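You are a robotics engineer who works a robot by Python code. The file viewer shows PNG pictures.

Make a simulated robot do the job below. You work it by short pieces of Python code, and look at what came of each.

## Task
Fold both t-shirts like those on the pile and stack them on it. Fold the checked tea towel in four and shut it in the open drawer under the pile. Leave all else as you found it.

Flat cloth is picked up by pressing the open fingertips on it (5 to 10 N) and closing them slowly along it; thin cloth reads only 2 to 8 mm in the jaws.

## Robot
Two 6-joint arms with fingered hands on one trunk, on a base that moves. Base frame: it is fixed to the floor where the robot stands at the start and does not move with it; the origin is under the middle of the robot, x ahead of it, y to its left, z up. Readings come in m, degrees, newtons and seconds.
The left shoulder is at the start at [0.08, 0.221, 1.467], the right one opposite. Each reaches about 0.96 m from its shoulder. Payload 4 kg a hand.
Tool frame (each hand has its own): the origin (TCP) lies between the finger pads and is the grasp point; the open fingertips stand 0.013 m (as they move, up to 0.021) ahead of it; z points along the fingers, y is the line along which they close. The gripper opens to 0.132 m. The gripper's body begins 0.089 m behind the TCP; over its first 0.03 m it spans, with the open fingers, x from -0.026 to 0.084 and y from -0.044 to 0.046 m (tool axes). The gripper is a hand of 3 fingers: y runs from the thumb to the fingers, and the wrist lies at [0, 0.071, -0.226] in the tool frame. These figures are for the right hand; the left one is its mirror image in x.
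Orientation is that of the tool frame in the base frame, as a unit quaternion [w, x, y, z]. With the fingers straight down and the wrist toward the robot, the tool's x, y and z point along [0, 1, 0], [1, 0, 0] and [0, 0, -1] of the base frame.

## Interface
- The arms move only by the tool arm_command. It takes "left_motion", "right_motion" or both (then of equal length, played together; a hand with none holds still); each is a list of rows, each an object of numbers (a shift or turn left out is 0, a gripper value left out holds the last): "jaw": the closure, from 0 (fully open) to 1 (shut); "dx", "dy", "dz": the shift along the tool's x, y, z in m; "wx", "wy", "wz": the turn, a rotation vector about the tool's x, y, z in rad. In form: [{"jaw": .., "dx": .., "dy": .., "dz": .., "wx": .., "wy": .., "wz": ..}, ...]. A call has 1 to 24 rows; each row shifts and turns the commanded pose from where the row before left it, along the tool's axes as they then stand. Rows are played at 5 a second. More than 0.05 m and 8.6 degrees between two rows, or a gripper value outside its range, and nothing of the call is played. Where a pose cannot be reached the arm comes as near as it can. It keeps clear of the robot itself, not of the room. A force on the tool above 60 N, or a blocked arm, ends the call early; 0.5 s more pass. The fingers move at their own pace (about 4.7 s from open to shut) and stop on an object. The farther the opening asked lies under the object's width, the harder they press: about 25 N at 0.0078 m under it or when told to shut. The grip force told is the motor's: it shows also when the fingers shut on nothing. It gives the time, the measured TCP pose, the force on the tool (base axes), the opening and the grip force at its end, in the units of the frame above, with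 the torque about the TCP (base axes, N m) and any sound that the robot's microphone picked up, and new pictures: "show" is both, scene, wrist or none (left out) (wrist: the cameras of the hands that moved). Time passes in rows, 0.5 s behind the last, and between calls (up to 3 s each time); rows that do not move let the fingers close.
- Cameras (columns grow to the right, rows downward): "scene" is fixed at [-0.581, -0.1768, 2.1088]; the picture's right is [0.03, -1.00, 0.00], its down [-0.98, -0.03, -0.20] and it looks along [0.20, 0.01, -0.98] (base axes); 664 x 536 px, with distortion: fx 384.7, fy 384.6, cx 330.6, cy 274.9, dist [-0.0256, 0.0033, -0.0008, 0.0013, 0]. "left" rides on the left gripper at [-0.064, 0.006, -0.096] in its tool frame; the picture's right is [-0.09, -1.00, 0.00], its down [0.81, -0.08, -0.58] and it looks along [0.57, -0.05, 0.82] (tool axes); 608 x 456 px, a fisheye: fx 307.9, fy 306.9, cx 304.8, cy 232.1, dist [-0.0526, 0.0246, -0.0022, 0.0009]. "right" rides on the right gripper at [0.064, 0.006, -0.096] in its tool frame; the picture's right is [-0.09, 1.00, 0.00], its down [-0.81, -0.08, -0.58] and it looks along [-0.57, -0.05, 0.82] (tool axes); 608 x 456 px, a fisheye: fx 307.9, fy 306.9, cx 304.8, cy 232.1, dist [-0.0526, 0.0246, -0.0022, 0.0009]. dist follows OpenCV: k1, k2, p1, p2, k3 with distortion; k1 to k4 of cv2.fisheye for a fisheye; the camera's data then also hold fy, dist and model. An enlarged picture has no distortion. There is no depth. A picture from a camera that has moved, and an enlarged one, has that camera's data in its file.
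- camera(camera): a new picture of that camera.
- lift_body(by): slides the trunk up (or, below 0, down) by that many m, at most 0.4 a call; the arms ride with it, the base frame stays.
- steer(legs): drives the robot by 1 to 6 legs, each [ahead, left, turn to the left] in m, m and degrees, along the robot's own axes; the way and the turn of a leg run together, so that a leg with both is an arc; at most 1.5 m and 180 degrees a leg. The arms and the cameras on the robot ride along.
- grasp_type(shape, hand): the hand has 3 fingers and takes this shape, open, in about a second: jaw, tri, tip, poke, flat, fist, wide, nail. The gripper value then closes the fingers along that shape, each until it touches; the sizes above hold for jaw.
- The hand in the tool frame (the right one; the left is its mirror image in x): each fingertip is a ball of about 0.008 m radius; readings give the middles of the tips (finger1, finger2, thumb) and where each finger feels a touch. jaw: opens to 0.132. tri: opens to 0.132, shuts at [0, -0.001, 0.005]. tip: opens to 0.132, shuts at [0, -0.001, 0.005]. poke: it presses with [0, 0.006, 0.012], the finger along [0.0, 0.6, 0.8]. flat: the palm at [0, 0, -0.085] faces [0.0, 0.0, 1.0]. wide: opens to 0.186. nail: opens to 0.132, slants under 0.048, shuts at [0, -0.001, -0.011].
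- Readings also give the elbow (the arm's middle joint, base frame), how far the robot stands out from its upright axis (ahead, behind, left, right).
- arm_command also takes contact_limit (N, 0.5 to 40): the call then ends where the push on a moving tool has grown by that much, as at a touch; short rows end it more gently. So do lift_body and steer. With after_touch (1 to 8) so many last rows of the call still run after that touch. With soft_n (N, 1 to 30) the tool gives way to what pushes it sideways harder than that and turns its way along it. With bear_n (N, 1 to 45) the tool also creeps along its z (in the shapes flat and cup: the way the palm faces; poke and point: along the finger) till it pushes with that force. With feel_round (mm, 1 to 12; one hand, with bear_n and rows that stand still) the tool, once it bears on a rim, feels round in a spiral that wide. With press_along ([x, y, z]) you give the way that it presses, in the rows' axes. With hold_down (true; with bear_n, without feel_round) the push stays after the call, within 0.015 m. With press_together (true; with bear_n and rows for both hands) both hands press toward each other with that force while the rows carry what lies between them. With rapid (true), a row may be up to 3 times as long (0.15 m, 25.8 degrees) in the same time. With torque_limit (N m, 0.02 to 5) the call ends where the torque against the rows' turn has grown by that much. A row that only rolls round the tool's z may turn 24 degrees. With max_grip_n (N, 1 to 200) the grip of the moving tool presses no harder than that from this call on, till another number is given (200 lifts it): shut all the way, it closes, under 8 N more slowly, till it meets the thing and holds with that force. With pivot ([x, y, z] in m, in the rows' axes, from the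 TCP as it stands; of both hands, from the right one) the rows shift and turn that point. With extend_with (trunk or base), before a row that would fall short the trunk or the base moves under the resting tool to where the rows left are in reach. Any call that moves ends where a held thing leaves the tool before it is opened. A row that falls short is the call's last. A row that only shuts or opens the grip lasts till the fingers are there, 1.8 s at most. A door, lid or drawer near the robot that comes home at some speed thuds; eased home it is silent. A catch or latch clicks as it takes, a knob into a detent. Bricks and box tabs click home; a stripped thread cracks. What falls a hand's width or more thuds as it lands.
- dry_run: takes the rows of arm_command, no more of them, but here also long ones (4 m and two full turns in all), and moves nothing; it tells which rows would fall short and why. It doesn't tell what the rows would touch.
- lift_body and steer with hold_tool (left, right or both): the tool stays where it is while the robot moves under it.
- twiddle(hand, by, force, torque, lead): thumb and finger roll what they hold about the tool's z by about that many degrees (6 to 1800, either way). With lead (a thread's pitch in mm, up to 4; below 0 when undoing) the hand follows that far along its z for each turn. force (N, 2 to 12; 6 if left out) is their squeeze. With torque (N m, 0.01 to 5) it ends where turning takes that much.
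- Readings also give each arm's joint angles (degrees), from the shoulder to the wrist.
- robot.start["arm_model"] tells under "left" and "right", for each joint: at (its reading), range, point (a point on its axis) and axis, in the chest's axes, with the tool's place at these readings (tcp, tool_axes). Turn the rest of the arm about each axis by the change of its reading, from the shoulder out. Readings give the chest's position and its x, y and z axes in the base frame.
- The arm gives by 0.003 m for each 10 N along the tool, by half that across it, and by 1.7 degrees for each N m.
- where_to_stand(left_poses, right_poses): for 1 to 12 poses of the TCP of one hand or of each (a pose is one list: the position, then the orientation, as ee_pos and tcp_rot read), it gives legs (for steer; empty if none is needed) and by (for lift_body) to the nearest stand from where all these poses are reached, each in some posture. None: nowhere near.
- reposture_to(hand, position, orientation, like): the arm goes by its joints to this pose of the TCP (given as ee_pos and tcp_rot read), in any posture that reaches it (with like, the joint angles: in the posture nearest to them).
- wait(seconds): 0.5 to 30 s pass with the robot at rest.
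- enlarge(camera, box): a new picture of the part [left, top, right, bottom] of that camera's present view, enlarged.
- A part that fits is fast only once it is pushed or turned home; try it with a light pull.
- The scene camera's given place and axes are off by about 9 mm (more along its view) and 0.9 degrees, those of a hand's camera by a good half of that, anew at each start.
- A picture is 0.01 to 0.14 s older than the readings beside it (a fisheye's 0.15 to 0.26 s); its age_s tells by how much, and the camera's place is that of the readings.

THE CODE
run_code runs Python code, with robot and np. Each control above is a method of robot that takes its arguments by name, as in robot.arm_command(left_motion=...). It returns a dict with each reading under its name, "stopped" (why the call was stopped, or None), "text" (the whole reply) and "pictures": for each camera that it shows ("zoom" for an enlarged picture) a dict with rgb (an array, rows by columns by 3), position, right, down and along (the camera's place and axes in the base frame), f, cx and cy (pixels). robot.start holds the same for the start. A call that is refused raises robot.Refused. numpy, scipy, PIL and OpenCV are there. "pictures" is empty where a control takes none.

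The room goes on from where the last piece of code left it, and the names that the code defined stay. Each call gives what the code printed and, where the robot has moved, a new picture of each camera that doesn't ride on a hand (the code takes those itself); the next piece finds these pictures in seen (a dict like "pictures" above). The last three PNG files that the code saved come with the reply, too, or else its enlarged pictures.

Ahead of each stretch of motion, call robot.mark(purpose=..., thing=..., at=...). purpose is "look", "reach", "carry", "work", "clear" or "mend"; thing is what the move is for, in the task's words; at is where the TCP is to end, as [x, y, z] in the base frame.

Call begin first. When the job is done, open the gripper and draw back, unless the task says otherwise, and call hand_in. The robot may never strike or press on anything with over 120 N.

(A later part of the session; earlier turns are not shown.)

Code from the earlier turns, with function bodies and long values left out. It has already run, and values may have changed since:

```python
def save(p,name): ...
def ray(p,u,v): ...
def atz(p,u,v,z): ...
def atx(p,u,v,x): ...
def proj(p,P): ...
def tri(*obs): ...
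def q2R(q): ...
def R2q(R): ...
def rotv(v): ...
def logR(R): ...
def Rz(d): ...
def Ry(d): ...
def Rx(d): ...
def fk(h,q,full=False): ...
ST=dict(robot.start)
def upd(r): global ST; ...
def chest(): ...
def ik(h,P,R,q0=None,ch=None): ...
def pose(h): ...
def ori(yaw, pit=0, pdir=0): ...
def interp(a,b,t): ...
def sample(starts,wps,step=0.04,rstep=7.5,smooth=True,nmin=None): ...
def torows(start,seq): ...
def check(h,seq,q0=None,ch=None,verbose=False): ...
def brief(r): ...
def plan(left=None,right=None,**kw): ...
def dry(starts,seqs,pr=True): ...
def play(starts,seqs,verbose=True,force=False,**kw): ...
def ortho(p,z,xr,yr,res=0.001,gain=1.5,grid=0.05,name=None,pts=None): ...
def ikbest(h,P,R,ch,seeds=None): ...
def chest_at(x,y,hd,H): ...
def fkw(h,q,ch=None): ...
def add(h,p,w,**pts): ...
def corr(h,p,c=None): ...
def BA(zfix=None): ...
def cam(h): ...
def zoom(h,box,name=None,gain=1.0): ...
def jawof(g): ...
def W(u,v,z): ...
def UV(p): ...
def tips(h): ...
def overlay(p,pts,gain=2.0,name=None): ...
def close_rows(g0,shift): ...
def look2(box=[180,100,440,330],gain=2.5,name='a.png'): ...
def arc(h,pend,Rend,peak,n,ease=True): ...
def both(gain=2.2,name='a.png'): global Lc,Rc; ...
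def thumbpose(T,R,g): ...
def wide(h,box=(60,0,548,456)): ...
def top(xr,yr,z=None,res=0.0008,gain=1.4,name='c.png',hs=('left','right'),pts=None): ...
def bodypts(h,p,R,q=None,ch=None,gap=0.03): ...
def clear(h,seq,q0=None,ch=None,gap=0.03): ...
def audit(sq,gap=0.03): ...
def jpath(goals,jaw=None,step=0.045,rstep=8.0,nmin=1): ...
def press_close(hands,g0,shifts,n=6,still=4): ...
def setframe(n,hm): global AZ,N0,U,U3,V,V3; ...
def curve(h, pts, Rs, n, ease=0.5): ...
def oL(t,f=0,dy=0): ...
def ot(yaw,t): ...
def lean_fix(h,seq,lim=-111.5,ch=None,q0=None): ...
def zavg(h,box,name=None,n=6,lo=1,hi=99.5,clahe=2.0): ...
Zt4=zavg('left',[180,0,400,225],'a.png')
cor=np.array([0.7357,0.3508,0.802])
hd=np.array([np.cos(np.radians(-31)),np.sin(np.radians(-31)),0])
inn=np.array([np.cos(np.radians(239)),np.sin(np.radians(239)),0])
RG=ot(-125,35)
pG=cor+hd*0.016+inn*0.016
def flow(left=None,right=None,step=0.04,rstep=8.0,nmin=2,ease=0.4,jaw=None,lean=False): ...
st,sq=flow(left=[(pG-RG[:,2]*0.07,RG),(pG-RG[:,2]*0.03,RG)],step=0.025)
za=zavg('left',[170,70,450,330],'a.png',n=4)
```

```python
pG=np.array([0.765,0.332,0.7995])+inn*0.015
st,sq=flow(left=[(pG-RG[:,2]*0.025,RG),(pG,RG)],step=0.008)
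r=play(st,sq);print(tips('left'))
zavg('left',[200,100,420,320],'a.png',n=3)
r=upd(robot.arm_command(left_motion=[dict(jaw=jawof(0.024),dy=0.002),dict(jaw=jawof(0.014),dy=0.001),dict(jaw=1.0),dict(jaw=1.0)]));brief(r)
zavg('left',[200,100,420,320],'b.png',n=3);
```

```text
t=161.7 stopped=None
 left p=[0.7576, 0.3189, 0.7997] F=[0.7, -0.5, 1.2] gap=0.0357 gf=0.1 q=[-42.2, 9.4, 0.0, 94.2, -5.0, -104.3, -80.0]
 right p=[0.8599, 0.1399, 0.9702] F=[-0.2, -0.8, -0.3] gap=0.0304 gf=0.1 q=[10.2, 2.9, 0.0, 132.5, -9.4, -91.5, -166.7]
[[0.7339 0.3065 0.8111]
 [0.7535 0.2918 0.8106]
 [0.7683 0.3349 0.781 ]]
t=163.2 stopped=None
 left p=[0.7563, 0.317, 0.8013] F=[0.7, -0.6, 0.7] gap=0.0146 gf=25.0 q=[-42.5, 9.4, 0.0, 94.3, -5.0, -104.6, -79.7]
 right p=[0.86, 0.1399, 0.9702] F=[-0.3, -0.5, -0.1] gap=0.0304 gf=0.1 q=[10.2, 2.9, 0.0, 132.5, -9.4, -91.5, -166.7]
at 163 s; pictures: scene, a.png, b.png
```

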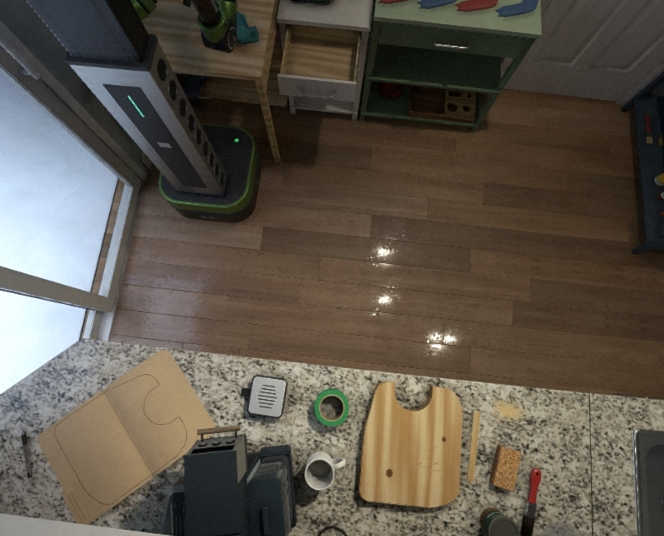

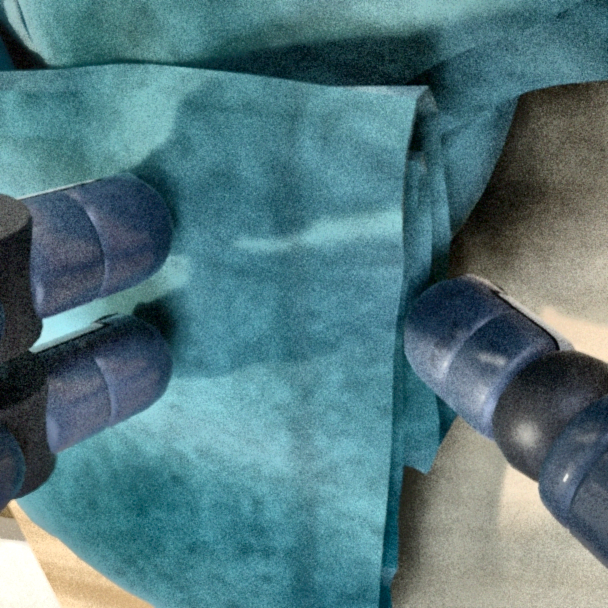

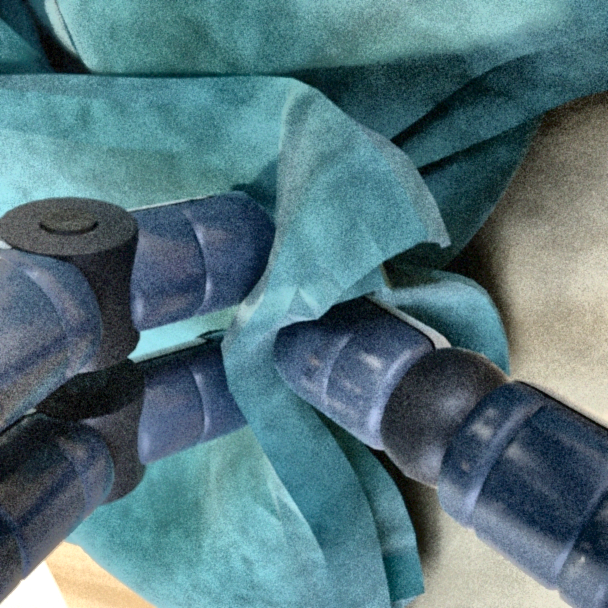

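```python
robot.mark(purpose='work',thing='teal t-shirt, uncover the hem corners',at=[0.756,0.317,0.93])
r=upd(robot.lift_body(by=0.13));brief(r)
both(gain=1.6)
za=zavg('left',[150,30,480,400],'b.png',n=3)
zb=zavg('right',[360,20,580,240],'c.png',n=3)
```

```text
t=165.2 stopped=None
 left p=[0.7564, 0.3172, 0.931] F=[0.6, -0.5, 0.3] gap=0.0105 gf=25.6 q=[-42.5, 9.5, 0.0, 94.1, -5.0, -104.4, -79.8]
 right p=[0.8598, 0.1401, 1.0994] F=[-0.7, -1.0, -0.2] gap=0.0304 gf=0.0 q=[10.2, 2.7, 0.0, 132.3, -9.4, -91.2, -166.7]
at 167 s; pictures: scene, a.png, b.png, c.png
```

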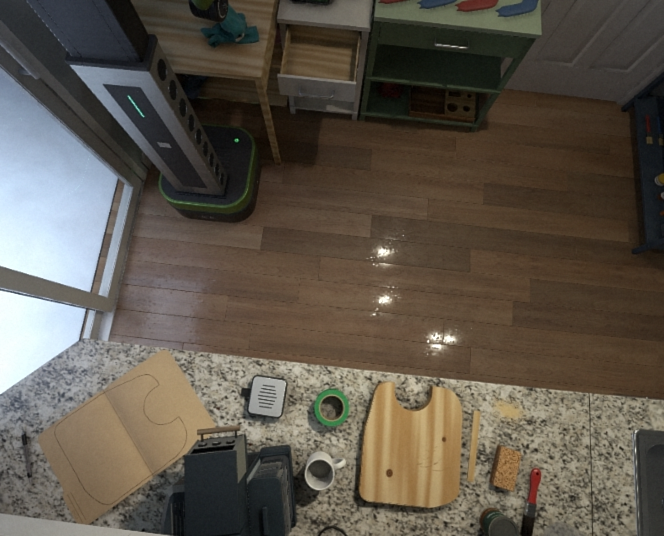

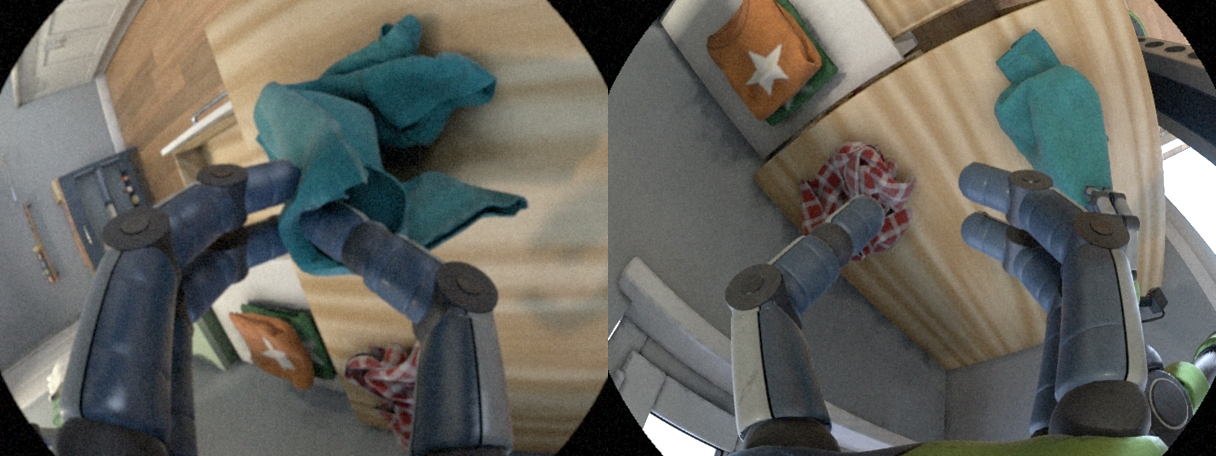

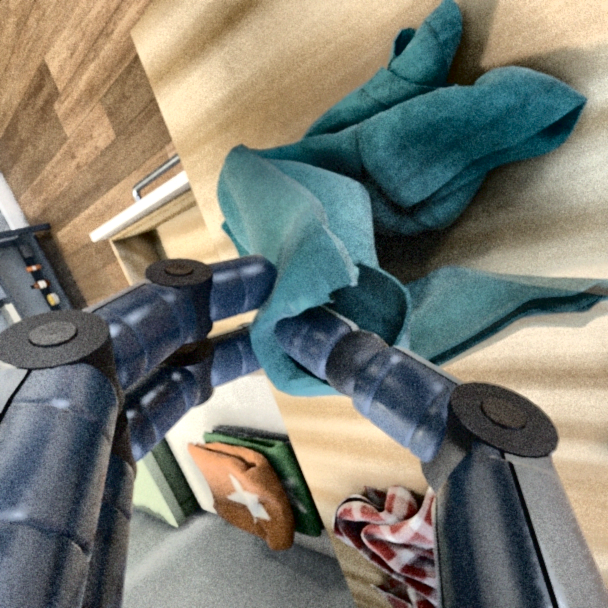

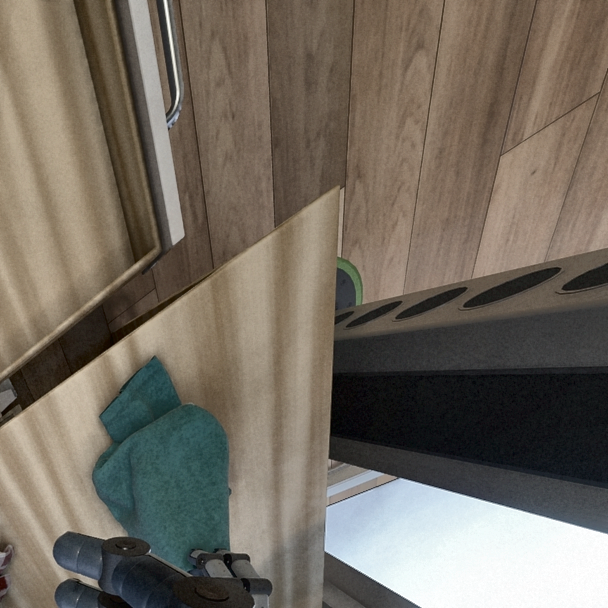

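```python
za=zavg('left',[400,130,550,280],'a.png',n=5)
zb=zavg('left',[300,120,440,260],'b.png',n=5)
for z in(0.765,0.80,0.83,0.86): print(z,atz(Lc,527,203,z),atz(Lc,430,172,z),atz(Lc,428,248,z))
print(Lc['position'],pose('left')[0])
zs=zavg('scene',[180,0,280,70],'c.png',n=3)
```

```text
0.765 [0.8253 0.3904 0.765 ] [0.7833 0.3127 0.765 ] [0.8529 0.2896 0.765 ]
0.8 [0.8122 0.3905 0.8   ] [0.7761 0.3239 0.8   ] [0.8358 0.3041 0.8   ]
0.83 [0.8009 0.3907 0.83  ] [0.77   0.3335 0.83  ] [0.8212 0.3165 0.83  ]
0.86 [0.7897 0.3908 0.86  ] [0.7639 0.3431 0.86  ] [0.8066 0.3289 0.86  ]
[0.7329 0.3915 1.0114] [0.7564 0.3172 0.931 ]
at 167 s; pictures: a.png, b.png, c.png
```

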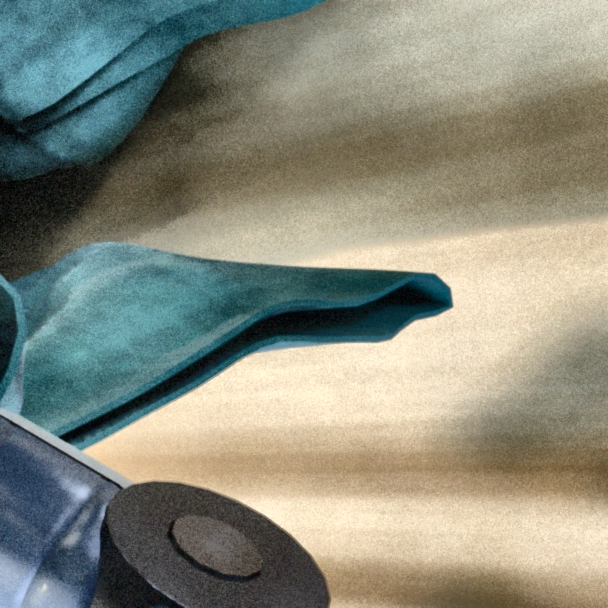

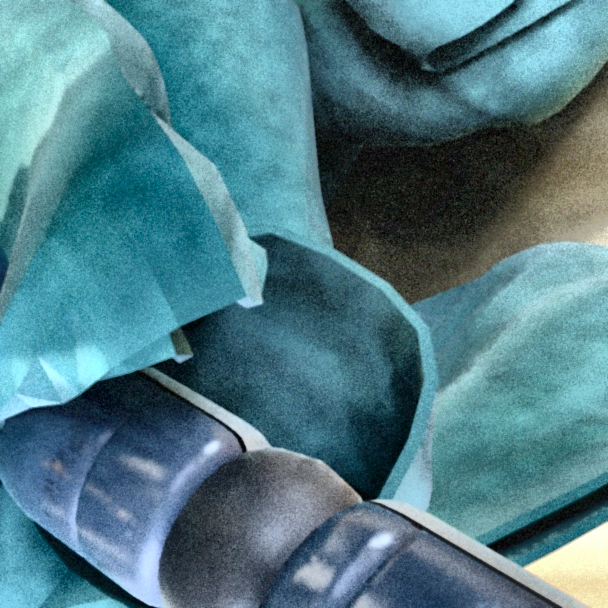

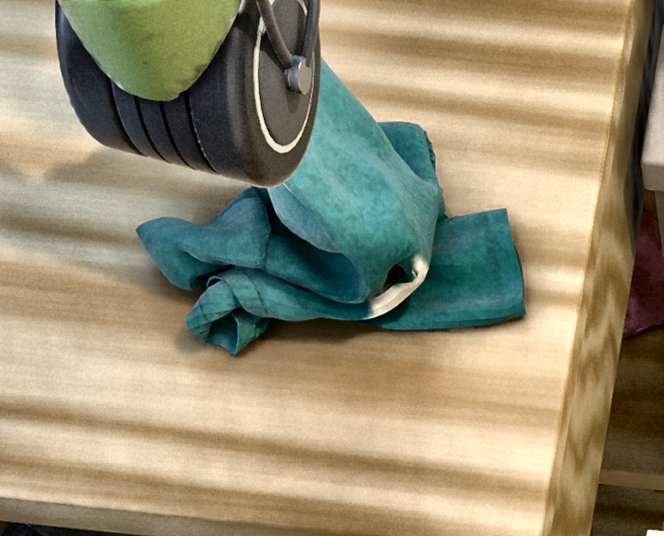

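```python
pl,Rl=pose('left')
st,sq=flow(left=[(pl+[-0.002,-0.004,-0.04],Rl),(pl+[-0.008,-0.016,-0.085],Rl)],step=0.015)
r=play(st,sq)
both(gain=1.6)
za=zavg('left',[330,60,600,330],'b.png',n=3)
```

```text
t=168.5 stopped=None
 left p=[0.7492, 0.3014, 0.8463] F=[0.4, -0.4, 0.8] gap=0.0105 gf=25.0 q=[-44.5, 10.5, 0.0, 78.8, -4.8, -90.2, -76.5]
 right p=[0.8603, 0.1399, 1.1001] F=[-0.3, -0.8, -0.3] gap=0.0304 gf=0.0 q=[10.2, 2.8, 0.0, 132.4, -9.4, -91.4, -166.7]
at 169 s; pictures: scene, a.png, b.png
```

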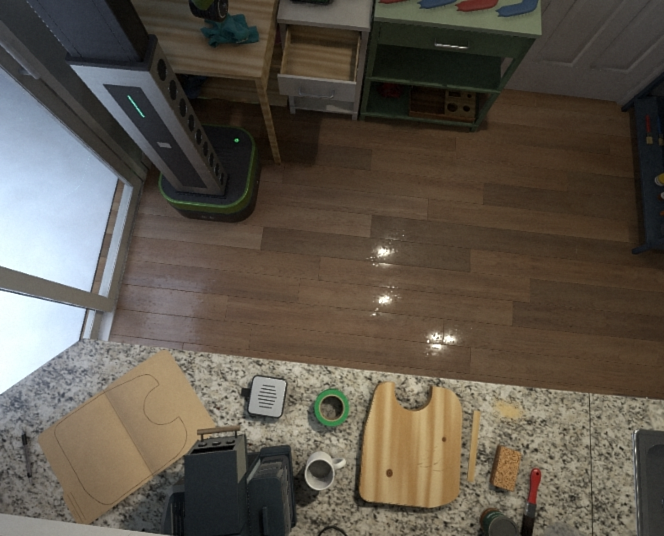

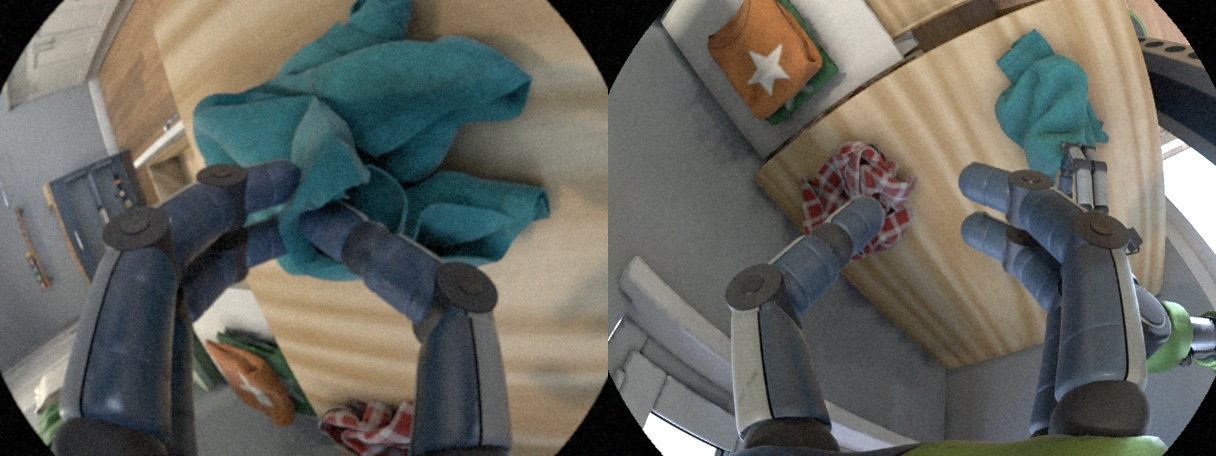

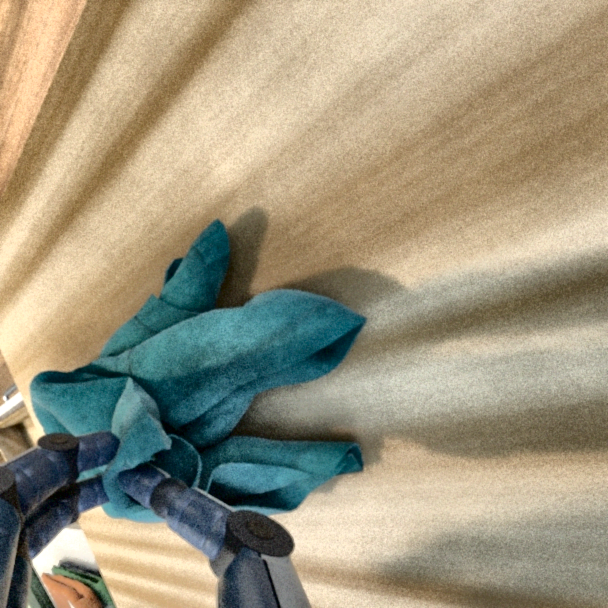

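```python
pl,Rl=pose('left')
p1=pl+[-0.008,-0.02,-0.012]
st,sq=plan(left=[(p1,Rl),(p1,Rl,jawof(0.035))],step=0.01,smooth=False);r=play(st,sq,verbose=False)
robot.mark(purpose='reach',thing='teal t-shirt, hem corner',at=[0.785,0.375,0.78])
st,sq=flow(left=[(p1+[0.0,0.005,0.045],ot(-125,30)),([0.765,0.36,0.90],ot(-110,8))],step=0.025)
audit(sq);r=play(st,sq)
both(gain=1.6)
za=zavg('left',[120,0,420,300],'b.png',n=4)
zb=zavg('right',[370,20,540,190],'c.png',n=3)
```

```text
left 7 {'wall': 0.227, 'far': 0.397, 'sill': 0.347, 'top': 0.089, 'ik': 0.003} [ -51.   11.    0.   88.  -29. -115.  -64.]
between 0.075
left hand would fall short: row 7 (row 7: joint 5 at its end (1 is at the shoulder); short by 0.006 m and 1.0 degrees; the last pose is in reach with the trunk moved by 0.05 m; with extend_with the robot looks for a place from which the rows are in reach)
left fingertips at the last pose, as now bent (base frame): [[0.745, 0.34, 0.899], [0.767, 0.331, 0.898], [0.774, 0.385, 0.892]]
Traceback (most recent call last):
  File "code76", line 7, in <module>
    audit(sq);r=play(st,sq)
                ~~~~^^^^^^^
  File "code8", line 13, in play
    if not force and not dry(starts,seqs): raise RuntimeError('dry run fails')
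                                           ^^^^^^^^^^^^^^^^^^^^^^^^^^^^^^^^^^^
RuntimeError: dry run fails
at 170 s; pictures: scene
```

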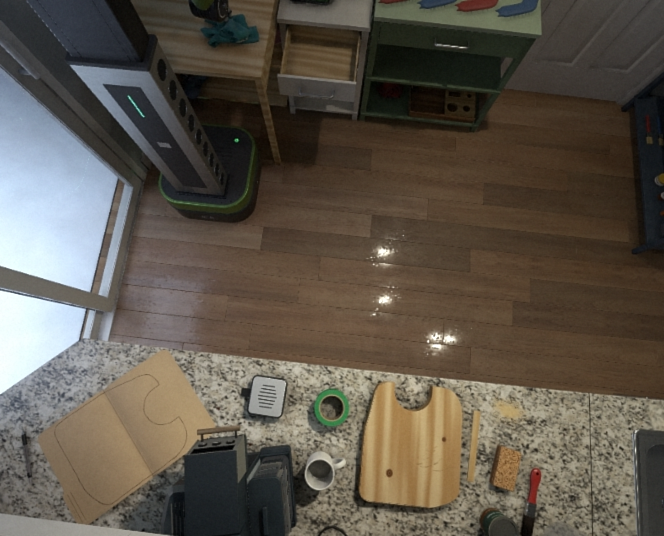

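```python
pl,Rl=pose('left')
st,sq=flow(left=[(pl-Rl[:,2]*0.05,Rl),([0.785,0.365,0.90],ot(-120,14))],step=0.025)
audit(sq);r=play(st,sq)
both(gain=1.6)
za=zavg('left',[120,0,420,300],'b.png',n=4)
zb=zavg('right',[370,20,540,190],'c.png',n=3)
```

```text
left 7 {'wall': 0.216, 'far': 0.38, 'sill': 0.33, 'top': 0.084, 'ik': 0.0} [ -46.   10.    0.   90.  -26. -108.  -76.]
between 0.109
t=171.9 stopped=None
 left p=[0.7847, 0.3656, 0.9009] F=[0.2, -0.6, 0.2] gap=0.0338 gf=0.0 q=[-46.4, 9.8, 0.0, 90.5, -25.8, -108.1, -76.0]
 right p=[0.8603, 0.14, 1.1001] F=[-0.6, -0.9, -0.2] gap=0.0304 gf=0.0 q=[10.2, 2.8, 0.0, 132.4, -9.4, -91.4, -166.7]
at 172 s; pictures: scene, a.png, b.png, c.png
```

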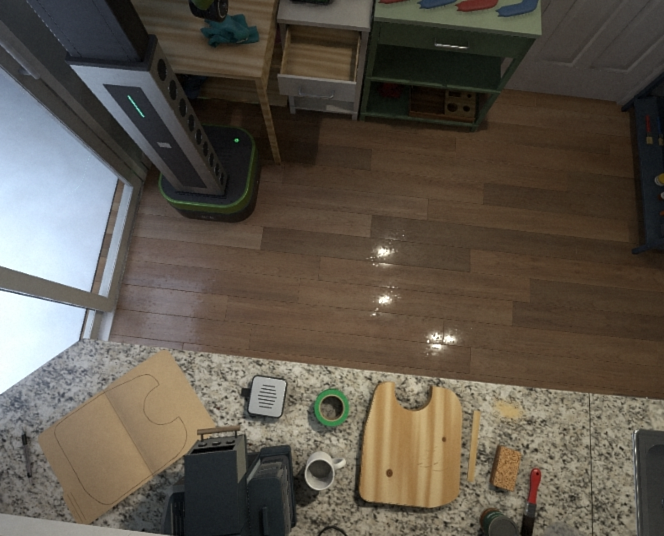

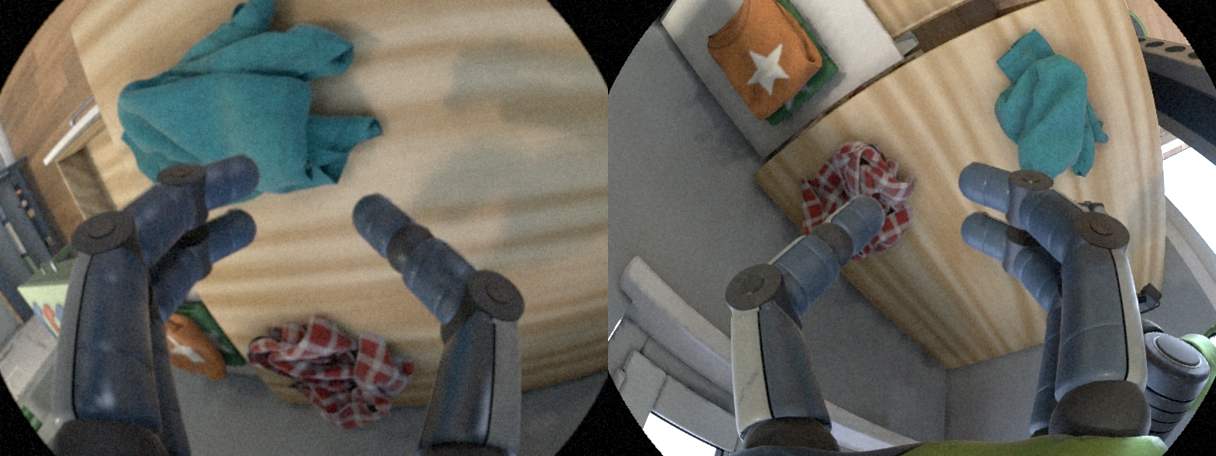

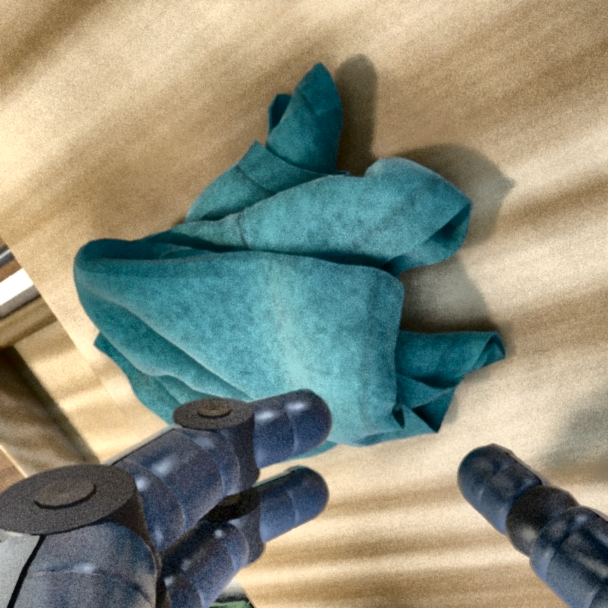

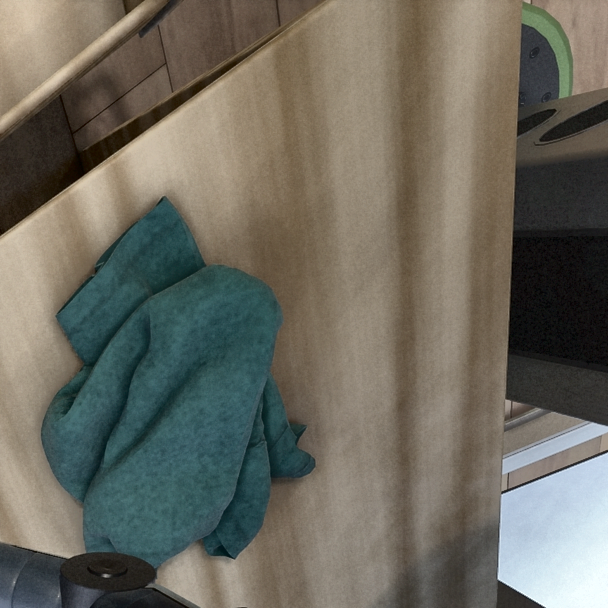

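```python
zc=zavg('left',[295,95,395,195],'a.png',n=6)
print([atz(za,505,355,z) for z in(0.765,0.775)],[atz(za,497,333,z) for z in(0.765,0.775)],atz(za,400,333,0.77),atz(za,438,430,0.77),atz(za,400,280,0.80),atz(za,395,400,0.80),atz(za,468,215,0.785))
```

```text
[array([0.7942, 0.3883, 0.765 ]), array([0.7918, 0.3893, 0.775 ])] [array([0.7822, 0.3876, 0.765 ]), array([0.7802, 0.3886, 0.775 ])] [0.7632 0.3414 0.77  ] [0.8214 0.3411 0.77  ] [0.74   0.3592 0.8   ] [0.7883 0.3352 0.8   ] [0.7293 0.3917 0.785 ]
at 172 s; pictures: a.png
```

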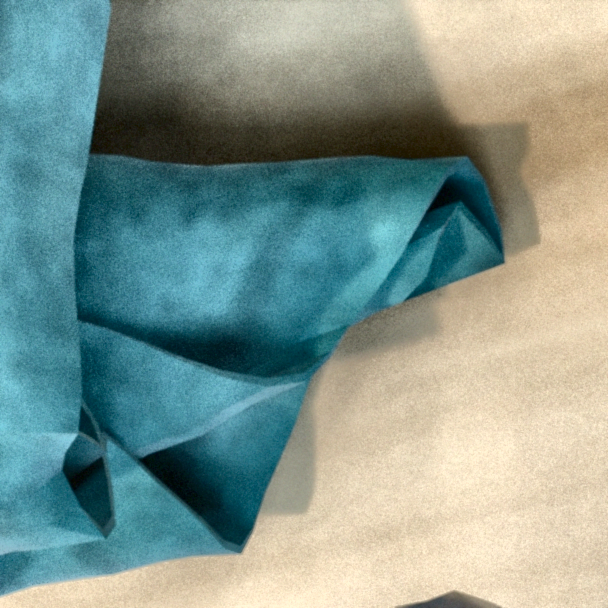

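```python
def scoop_pose(edge,az_out,G,outer='thumb',off=0.009,z=0.786,tilt=0):
    o=np.array([np.cos(np.radians(az_out)),np.sin(np.radians(az_out)),0]);half=G/2+0.009
    p=np.array([edge[0],edge[1],0])+o*(off-half);p[2]=z
    yaw=az_out+180 if outer=='thumb' else az_out
    return p,ori(yaw,tilt,az_out+180)
G=0.03
pG,RG=scoop_pose([0.790,0.388],69,G,tilt=2)
st,sq=flow(left=[(pG+[0.002,0.004,0.045],RG),(pG,RG)],step=0.018,jaw={'left':G})
audit(sq);r=play(st,sq)
r=upd(robot.arm_command(left_motion=[{}]*6,bear_n=7));brief(r)
zavg('left',[180,90,440,340],'a.png',n=3)
r=press_close(['left'],G,{'left':0.012},n=7,still=0)
zavg('left',[180,90,440,340],'b.png',n=3);
```

```text
left 9 {'wall': 0.218, 'far': 0.39, 'sill': 0.34, 'top': 0.055, 'ik': 0.0} [-51.  16.   0.  61. -31. -99. -55.]
between 0.106
t=174.2 stopped=None
 left p=[0.7847, 0.3731, 0.7861] F=[-0.2, -0.2, 0.6] gap=0.0291 gf=0.1 q=[-50.9, 16.2, 0.0, 61.1, -31.3, -99.2, -55.4]
 right p=[0.8603, 0.1397, 1.1001] F=[-0.6, -0.9, 0.0] gap=0.0304 gf=0.0 q=[10.2, 2.8, 0.0, 132.4, -9.4, -91.4, -166.7]
t=176.0 stopped=None
 left p=[0.7846, 0.3729, 0.7772] F=[-0.6, -0.4, 4.2] gap=0.0295 gf=0.0 q=[-50.8, 16.7, 0.0, 58.8, -31.1, -97.4, -54.5]
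 right p=[0.8599, 0.1397, 1.1003] F=[-0.6, -0.7, -0.2] gap=0.0304 gf=0.1 q=[10.2, 2.8, 0.0, 132.4, -9.4, -91.4, -166.7]
t=178.3 stopped=None
 left p=[0.7809, 0.3623, 0.7749] F=[-0.1, 1.5, 5.8] gap=0.0093 gf=24.7 q=[-52.0, 18.3, 0.0, 56.0, -30.7, -97.1, -52.8]
 right p=[0.8599, 0.1399, 1.1003] F=[-0.6, -0.9, -0.3] gap=0.0304 gf=0.2 q=[10.2, 2.9, 0.0, 132.4, -9.4, -91.4, -166.7]
at 179 s; pictures: scene, a.png, b.png
```

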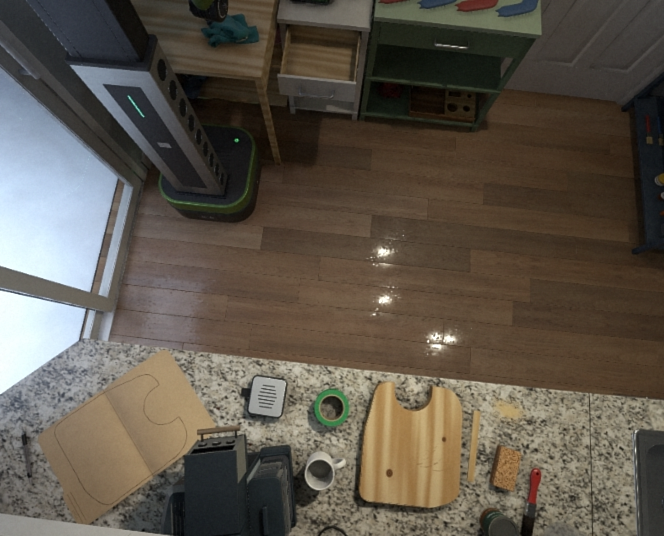

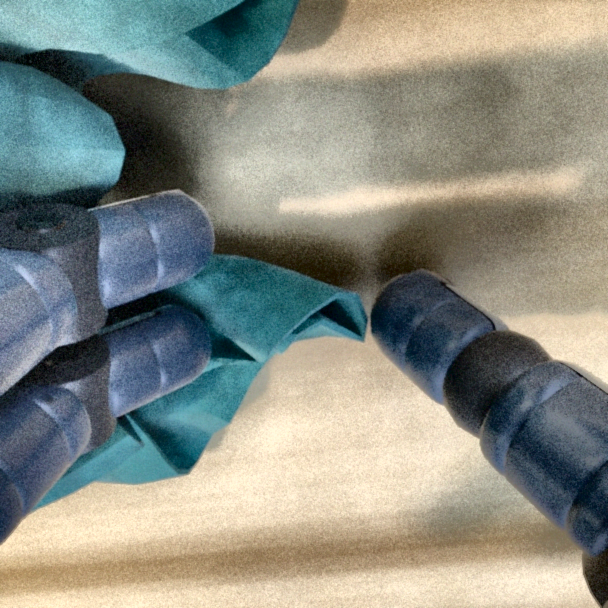

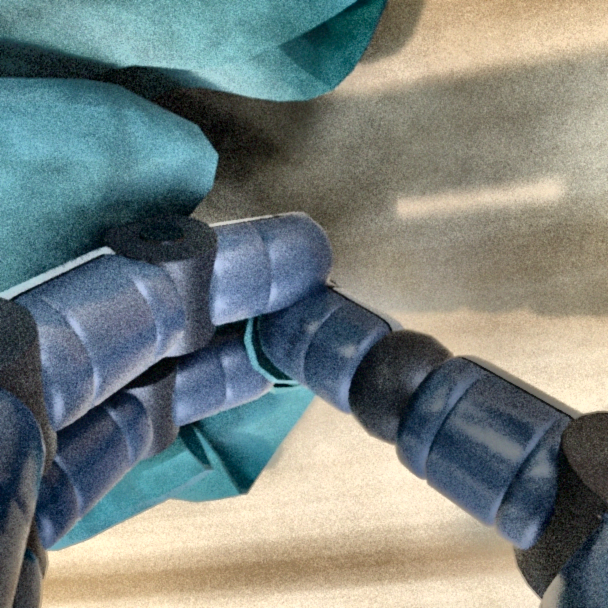

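```python
robot.mark(purpose='work',thing='teal t-shirt, lift by its hem corner',at=[0.83,0.54,1.2])
pl,Rl=pose('left')
st,sq=flow(left=[(pl+[0.005,0.02,0.025],Rl),([0.81,0.46,0.89],ori(-115,8,-35)),([0.83,0.54,1.08],ori(-122,18,-25))],
           right=[([0.84,0.15,1.04],ori(160,15,70)),([0.83,0.17,0.98],ori(165,30,80)),([0.82,0.20,0.93],ori(168,48,85))],step=0.03)
audit(sq);r=play(st,sq)
r=upd(robot.lift_body(by=0.10));brief(r)
both(gain=1.6)
```

```text
left 14 {'wall': 0.147, 'far': 0.388, 'sill': 0.339, 'top': 0.06, 'ik': 0.0} [ -34.   -3.    0.  133.  -47. -109. -102.]
right 14 {'wall': 0.583, 'far': 0.299, 'sill': 0.259, 'top': 0.169, 'ik': 0.053} [  27.   -7.    0.  106.   39.  -76. -172.]
between 0.121
right hand would fall short: row 5, 6, 7, 8, 9, 10, 11, 12, 13 (row 5: joint 6 at its end (1 is at the shoulder); short by 0.014 m and 4.0 degrees; another posture of the arm reaches the last pose; with extend_with the robot looks for a place from which the rows are in reach)
left fingertips at the last pose, as now bent (base frame): [[0.819, 0.545, 1.073], [0.835, 0.526, 1.078], [0.831, 0.543, 1.079]]
right fingertips at the last pose, as now bent (base frame): [[0.796, 0.2, 0.92], [0.799, 0.216, 0.937], [0.844, 0.199, 0.925]]
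Traceback (most recent call last):
  File "code80", line 6, in <module>
    audit(sq);r=play(st,sq)
                ~~~~^^^^^^^
  File "code8", line 13, in play
    if not force and not dry(starts,seqs): raise RuntimeError('dry run fails')
                                           ^^^^^^^^^^^^^^^^^^^^^^^^^^^^^^^^^^^
RuntimeError: dry run fails
at 179 s; pictures: scene
```

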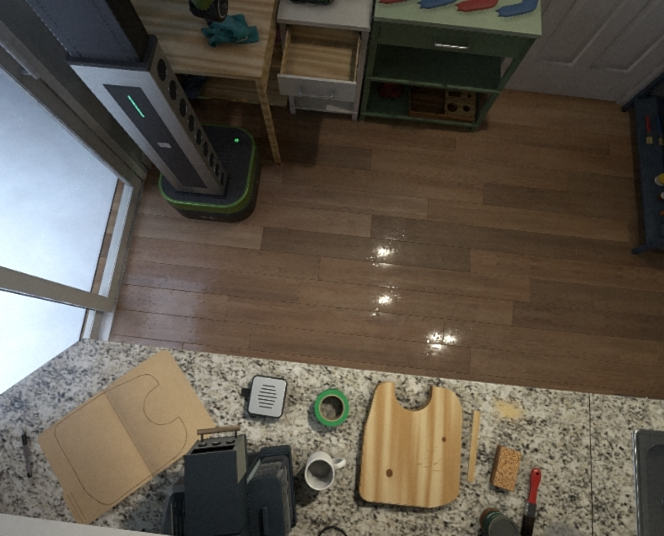

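```python
def point(az,el,roll):
    # fingers toward azimuth az, el degrees up from straight down; roll 0: two-finger side up/forward
    return ori(az+roll,el,az)
for roll in(30,50,70,90):
    print(roll,ik('right',[0.82,0.20,0.95],point(80,48,roll)))
st,sq=flow(left=[(pl+[0.005,0.02,0.025],Rl),([0.81,0.46,0.89],ori(-115,8,-35)),([0.83,0.54,1.08],ori(-122,18,-25))],
           right=[([0.84,0.15,1.05],point(70,15,72)),([0.83,0.17,1.0],point(75,30,62)),([0.82,0.20,0.95],point(80,48,55))],step=0.03)
audit(sq);r=play(st,sq)
r=upd(robot.lift_body(by=0.10));brief(r)
both(gain=1.6)
```

```text
30 (array([  26.0151,   -4.8395,    0.    ,  108.9284,   17.0555,  -89.8143, -129.588 ]), 8.113706586398461e-12)
50 (array([  28.8183,   -7.1377,    0.    ,  109.2541,   27.7186,  -80.6504, -149.0939]), 6.583892125454116e-08)
70 (array([  31.9388,   -8.1458,    0.    ,  107.5911,   41.4692,  -75.8086, -171.1551]), 7.638304502890735e-07)
90 (array([  27.6146,   -8.261 ,    0.    ,  111.208 ,   40.2943,  -74.8941, -172.    ]), 0.05826200396391656)
left 14 {'wall': 0.147, 'far': 0.388, 'sill': 0.339, 'top': 0.06, 'ik': 0.0} [ -34.   -3.    0.  133.  -47. -109. -102.]
right 14 {'wall': 0.579, 'far': 0.3, 'sill': 0.27, 'top': 0.183, 'ik': 0.0} [  30.   -8.    0.  109.   31.  -79. -154.]
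between 0.12
t=181.9 stopped=None
 left p=[0.8298, 0.5404, 1.0778] F=[-1.3, -0.6, -0.4] gap=0.0071 gf=25.4 q=[-34.3, -3.9, 0.0, 133.6, -47.2, -109.0, -101.8]
 right p=[0.8192, 0.1999, 0.9503] F=[1.7, -3.5, 1.2] gap=0.0304 gf=0.2 q=[29.8, -7.5, 0.0, 109.3, 31.0, -79.6, -154.6]
t=183.9 stopped=None
 left p=[0.8303, 0.541, 1.1773] F=[-1.0, -0.5, -0.7] gap=0.0071 gf=25.2 q=[-34.2, -3.9, 0.0, 133.6, -47.1, -108.9, -101.8]
 right p=[0.8197, 0.1996, 1.0496] F=[1.6, -3.3, 0.7] gap=0.0304 gf=0.1 q=[29.7, -7.5, 0.0, 109.1, 30.9, -79.5, -154.7]
at 184 s; pictures: scene, a.png
```

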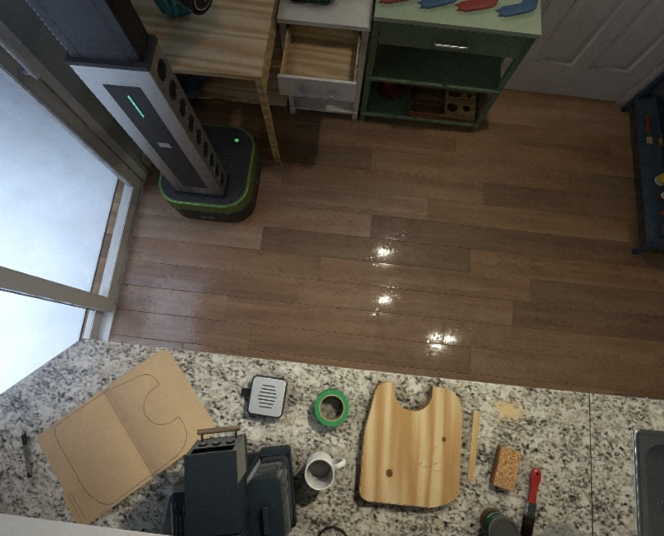

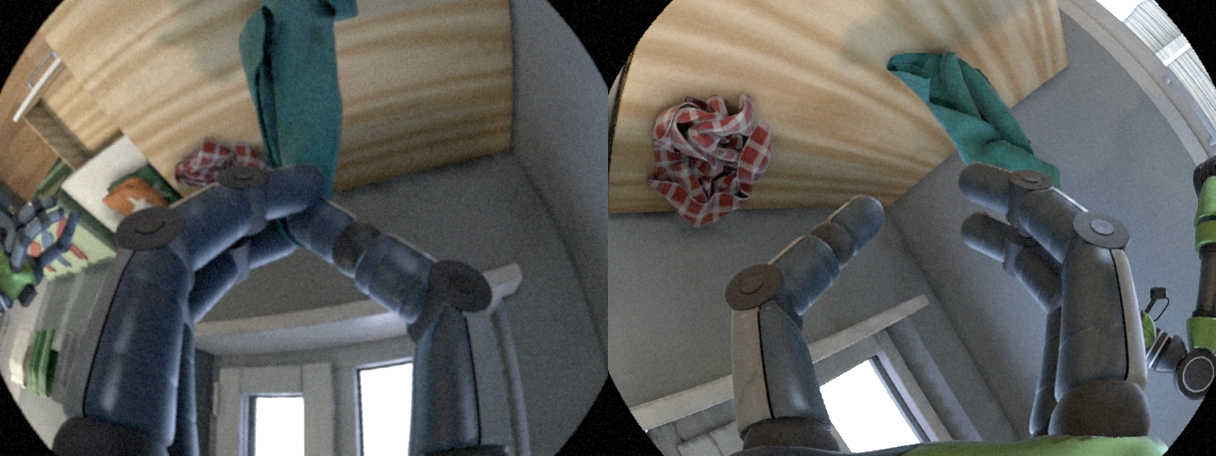

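```python
za=zavg('left',[170,0,420,200],'a.png',n=4)
zb=zavg('right',[270,30,470,210],'b.png',n=4)
zs=zavg('scene',[135,0,215,50],'c.png',n=3)
```

```text
at 185 s; pictures: a.png, b.png, c.png
```

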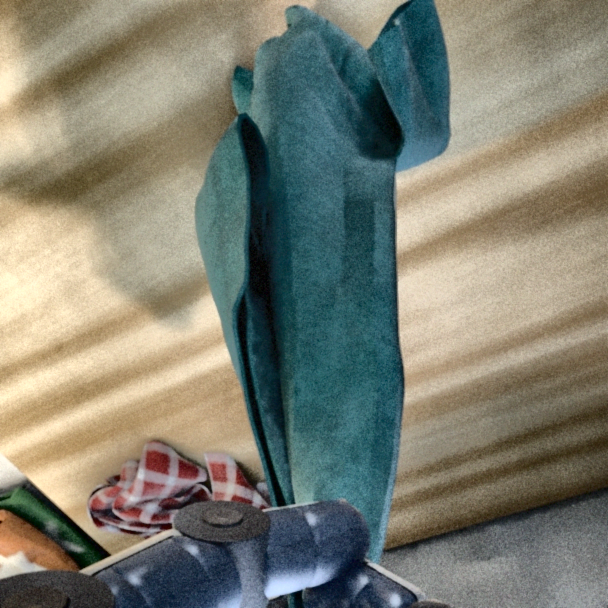

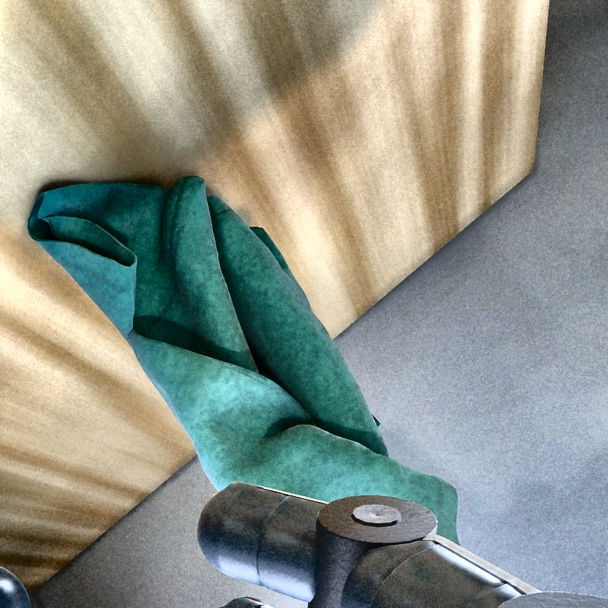

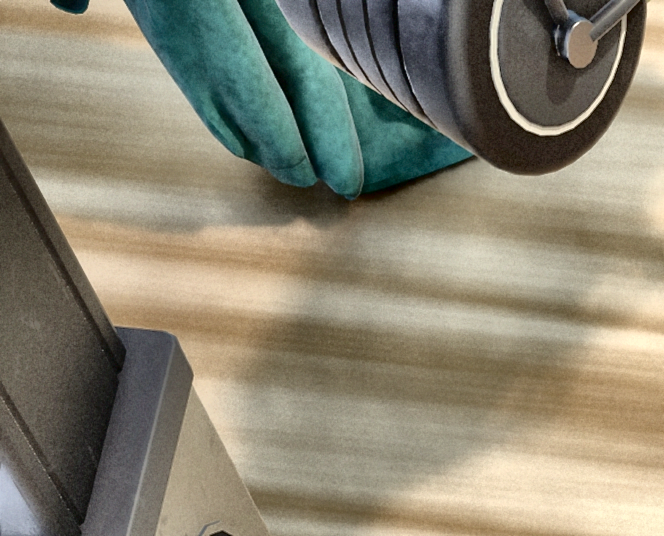

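```python
X,e=tri((za,243,115),(zb,457,487));print(X,e,np.linalg.norm(X-pose('left')[0]))
o=np.array(za['position']);
for uv in[(243,115),(195,210),(235,310),(250,200)]:
    d=ray(za,*uv);print(uv,[ (round(t,2),(o+d*t).round(3),proj(zb,o+d*t)[0].round()) for t in(0.25,0.30,0.35,0.40)])
zb2=zavg('right',[370,120,480,230],'b.png',n=4)
za2=zavg('left',[230,0,320,110],'a.png',n=5)
```

```text
[0.7742 0.5354 1.0184] [0.0001, 0.0001] 0.16860325794194464
(243, 115) [(0.25, array([0.776, 0.532, 1.003]), array([436., 467.])), (0.3, array([0.781, 0.523, 0.954]), array([374., 404.])), (0.35, array([0.786, 0.514, 0.905]), array([315., 343.])), (0.4, array([0.792, 0.505, 0.856]), array([257., 284.]))]
(195, 210) [(0.25, array([0.789, 0.504, 1.011]), array([417., 489.])), (0.3, array([0.796, 0.489, 0.964]), array([347., 426.])), (0.35, array([0.804, 0.474, 0.917]), array([279., 364.])), (0.4, array([0.812, 0.459, 0.87 ]), array([211., 303.]))]
(235, 310) [(0.25, array([0.821, 0.5  , 1.02 ]), array([371., 539.])), (0.3, array([0.835, 0.484, 0.975]), array([296., 488.])), (0.35, array([0.849, 0.469, 0.93 ]), array([222., 438.])), (0.4, array([0.864, 0.453, 0.884]), array([151., 389.]))]
(250, 200) [(0.25, array([0.796, 0.523, 1.008]), array([406., 495.])), (0.3, array([0.805, 0.512, 0.96 ]), array([339., 437.])), (0.35, array([0.814, 0.501, 0.912]), array([274., 381.])), (0.4, array([0.823, 0.489, 0.864]), array([212., 327.]))]
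at 185 s; pictures: b.png, a.png
```

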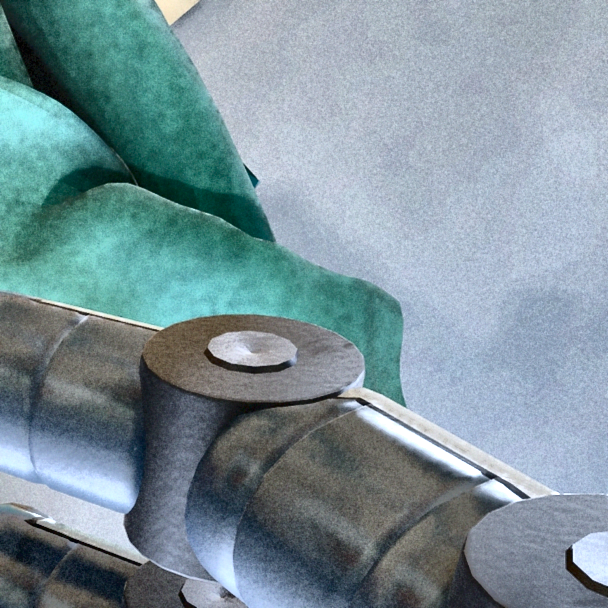

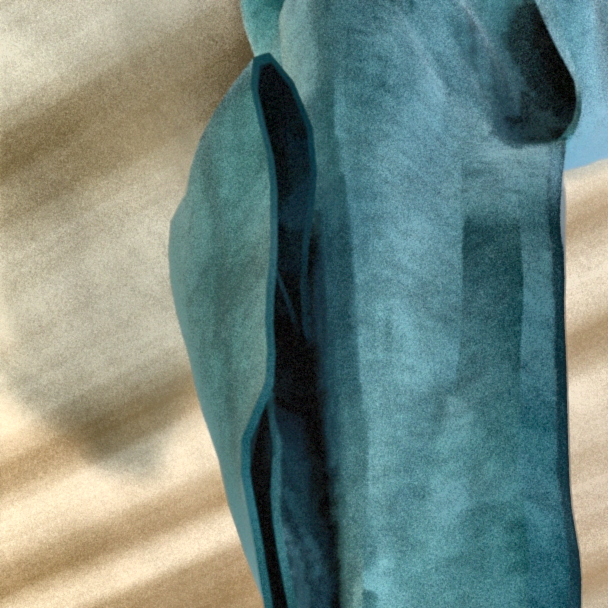

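```python
C1=X.copy()
def frame(zdir,ydir):
    z=np.array(zdir,float);z/=np.linalg.norm(z);y=np.array(ydir,float);y-=z*(y@z);y/=np.linalg.norm(y);return np.array([np.cross(y,z),y,z]).T
def dirv(az,el): return np.array([np.cos(np.radians(az))*np.sin(np.radians(el)),np.sin(np.radians(az))*np.sin(np.radians(el)),-np.cos(np.radians(el))])
BL=bodypts('left',*pose('left'),ST['left_joint angles'])
for az in(-20,0,20):
  for el in(30,50,70,90):
    for ya in(70,90):
        R=frame(dirv(az,el),dirv(ya,90));q,e=ik('right',C1+[0.015,-0.008,-0.01],R,[-40,0,0,100,-50,-80,-90])
        B=bodypts('right',C1,R,q);d=min(np.linalg.norm(a-b)-r-s for a,r in BL for b,s in B)
        if e<1e-3: print(az,el,ya,q.round(),round(d,3))
```

```text
-20 90 70 [ -75.   36.    0.    3.  -55. -115.   59.] -0.002
-20 90 90 [ -75.   36.    0.    3.  -55. -115.   59.] -0.002
0 30 90 [ -62.    4.    0.   93.  -47. -114.  -34.] 0.001
0 50 70 [ -68.   -0.    0.   90.  -50. -111.   -4.] -0.003
0 50 90 [ -70.   -0.    0.   89.  -58. -109.  -15.] 0.005
0 70 70 [ -75.   -0.    0.   78.  -65. -107.   12.] 0.016
0 70 90 [ -75.    0.    0.   76.  -69. -108.    7.] 0.021
0 90 70 [ -77.    6.    0.   55.  -78. -110.   31.] 0.08
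0 90 90 [ -77.    6.    0.   55.  -78. -110.   31.] 0.08
20 30 70 [ -56.    0.    0.  100.  -31. -112.  -22.] -0.01
20 30 90 [ -58.   -1.    0.  100.  -41. -106.  -37.] 0.001
20 50 70 [-63.  -9.   0. 101. -43. -95. -10.] 0.019
20 50 90 [-66.  -9.   0. 100. -53. -93. -19.] 0.023
20 70 70 [-71. -12.   0.  92. -65. -86.   8.] 0.064
20 70 90 [-72. -12.   0.  90. -71. -87.   4.] 0.067
20 90 70 [-75.  -7.   0.  69. -90. -91.  28.] 0.122
20 90 90 [-75.  -7.   0.  69. -90. -91.  28.] 0.122
at 185 s; pictures: none, as the robot has not moved
```

```python
RG=frame(dirv(18,76),dirv(105,90));p1=C1-RG[:,2]*0.05
robot.mark(purpose='reach',thing='teal t-shirt, second hem corner',at=list(C1))
st,sq=flow(right=[([0.77,0.33,1.04],frame(dirv(50,60),dirv(125,90))),([0.725,0.47,1.035],frame(dirv(25,73),dirv(110,90))),(p1,RG)],step=0.035,jaw={'right':0.045})
audit(sq);r=play(st,sq)
both(gain=1.6)
zb=zavg('right',[170,40,450,320],'b.png',n=4)
za=zavg('left',[200,0,360,130],'c.png',n=4)
```

```text
right 12 {'wall': 0.327, 'far': 0.357, 'sill': 0.307, 'top': 0.209, 'ik': 0.0} [ -86.  -14.    0.   90.  -75. -102.    8.]
between 0.077
right hand would fall short: row 4, 5, 6, 7, 8, 9, 10, 11, 12 (row 4: the arm would meet the robot's body; short by 0.025 m and 5.0 degrees; another posture of the arm reaches the last pose; with extend_with the robot looks for a place from which the rows are in reach)
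right fingertips at the last pose, as now bent (base frame): [[0.724, 0.544, 1.018], [0.73, 0.546, 1.041], [0.74, 0.5, 1.029]]
Traceback (most recent call last):
  File "code85", line 5, in <module>
    audit(sq);r=play(st,sq)
                ~~~~^^^^^^^
  File "code8", line 13, in play
    if not force and not dry(starts,seqs): raise RuntimeError('dry run fails')
                                           ^^^^^^^^^^^^^^^^^^^^^^^^^^^^^^^^^^^
RuntimeError: dry run fails
at 185 s; pictures: scene
```

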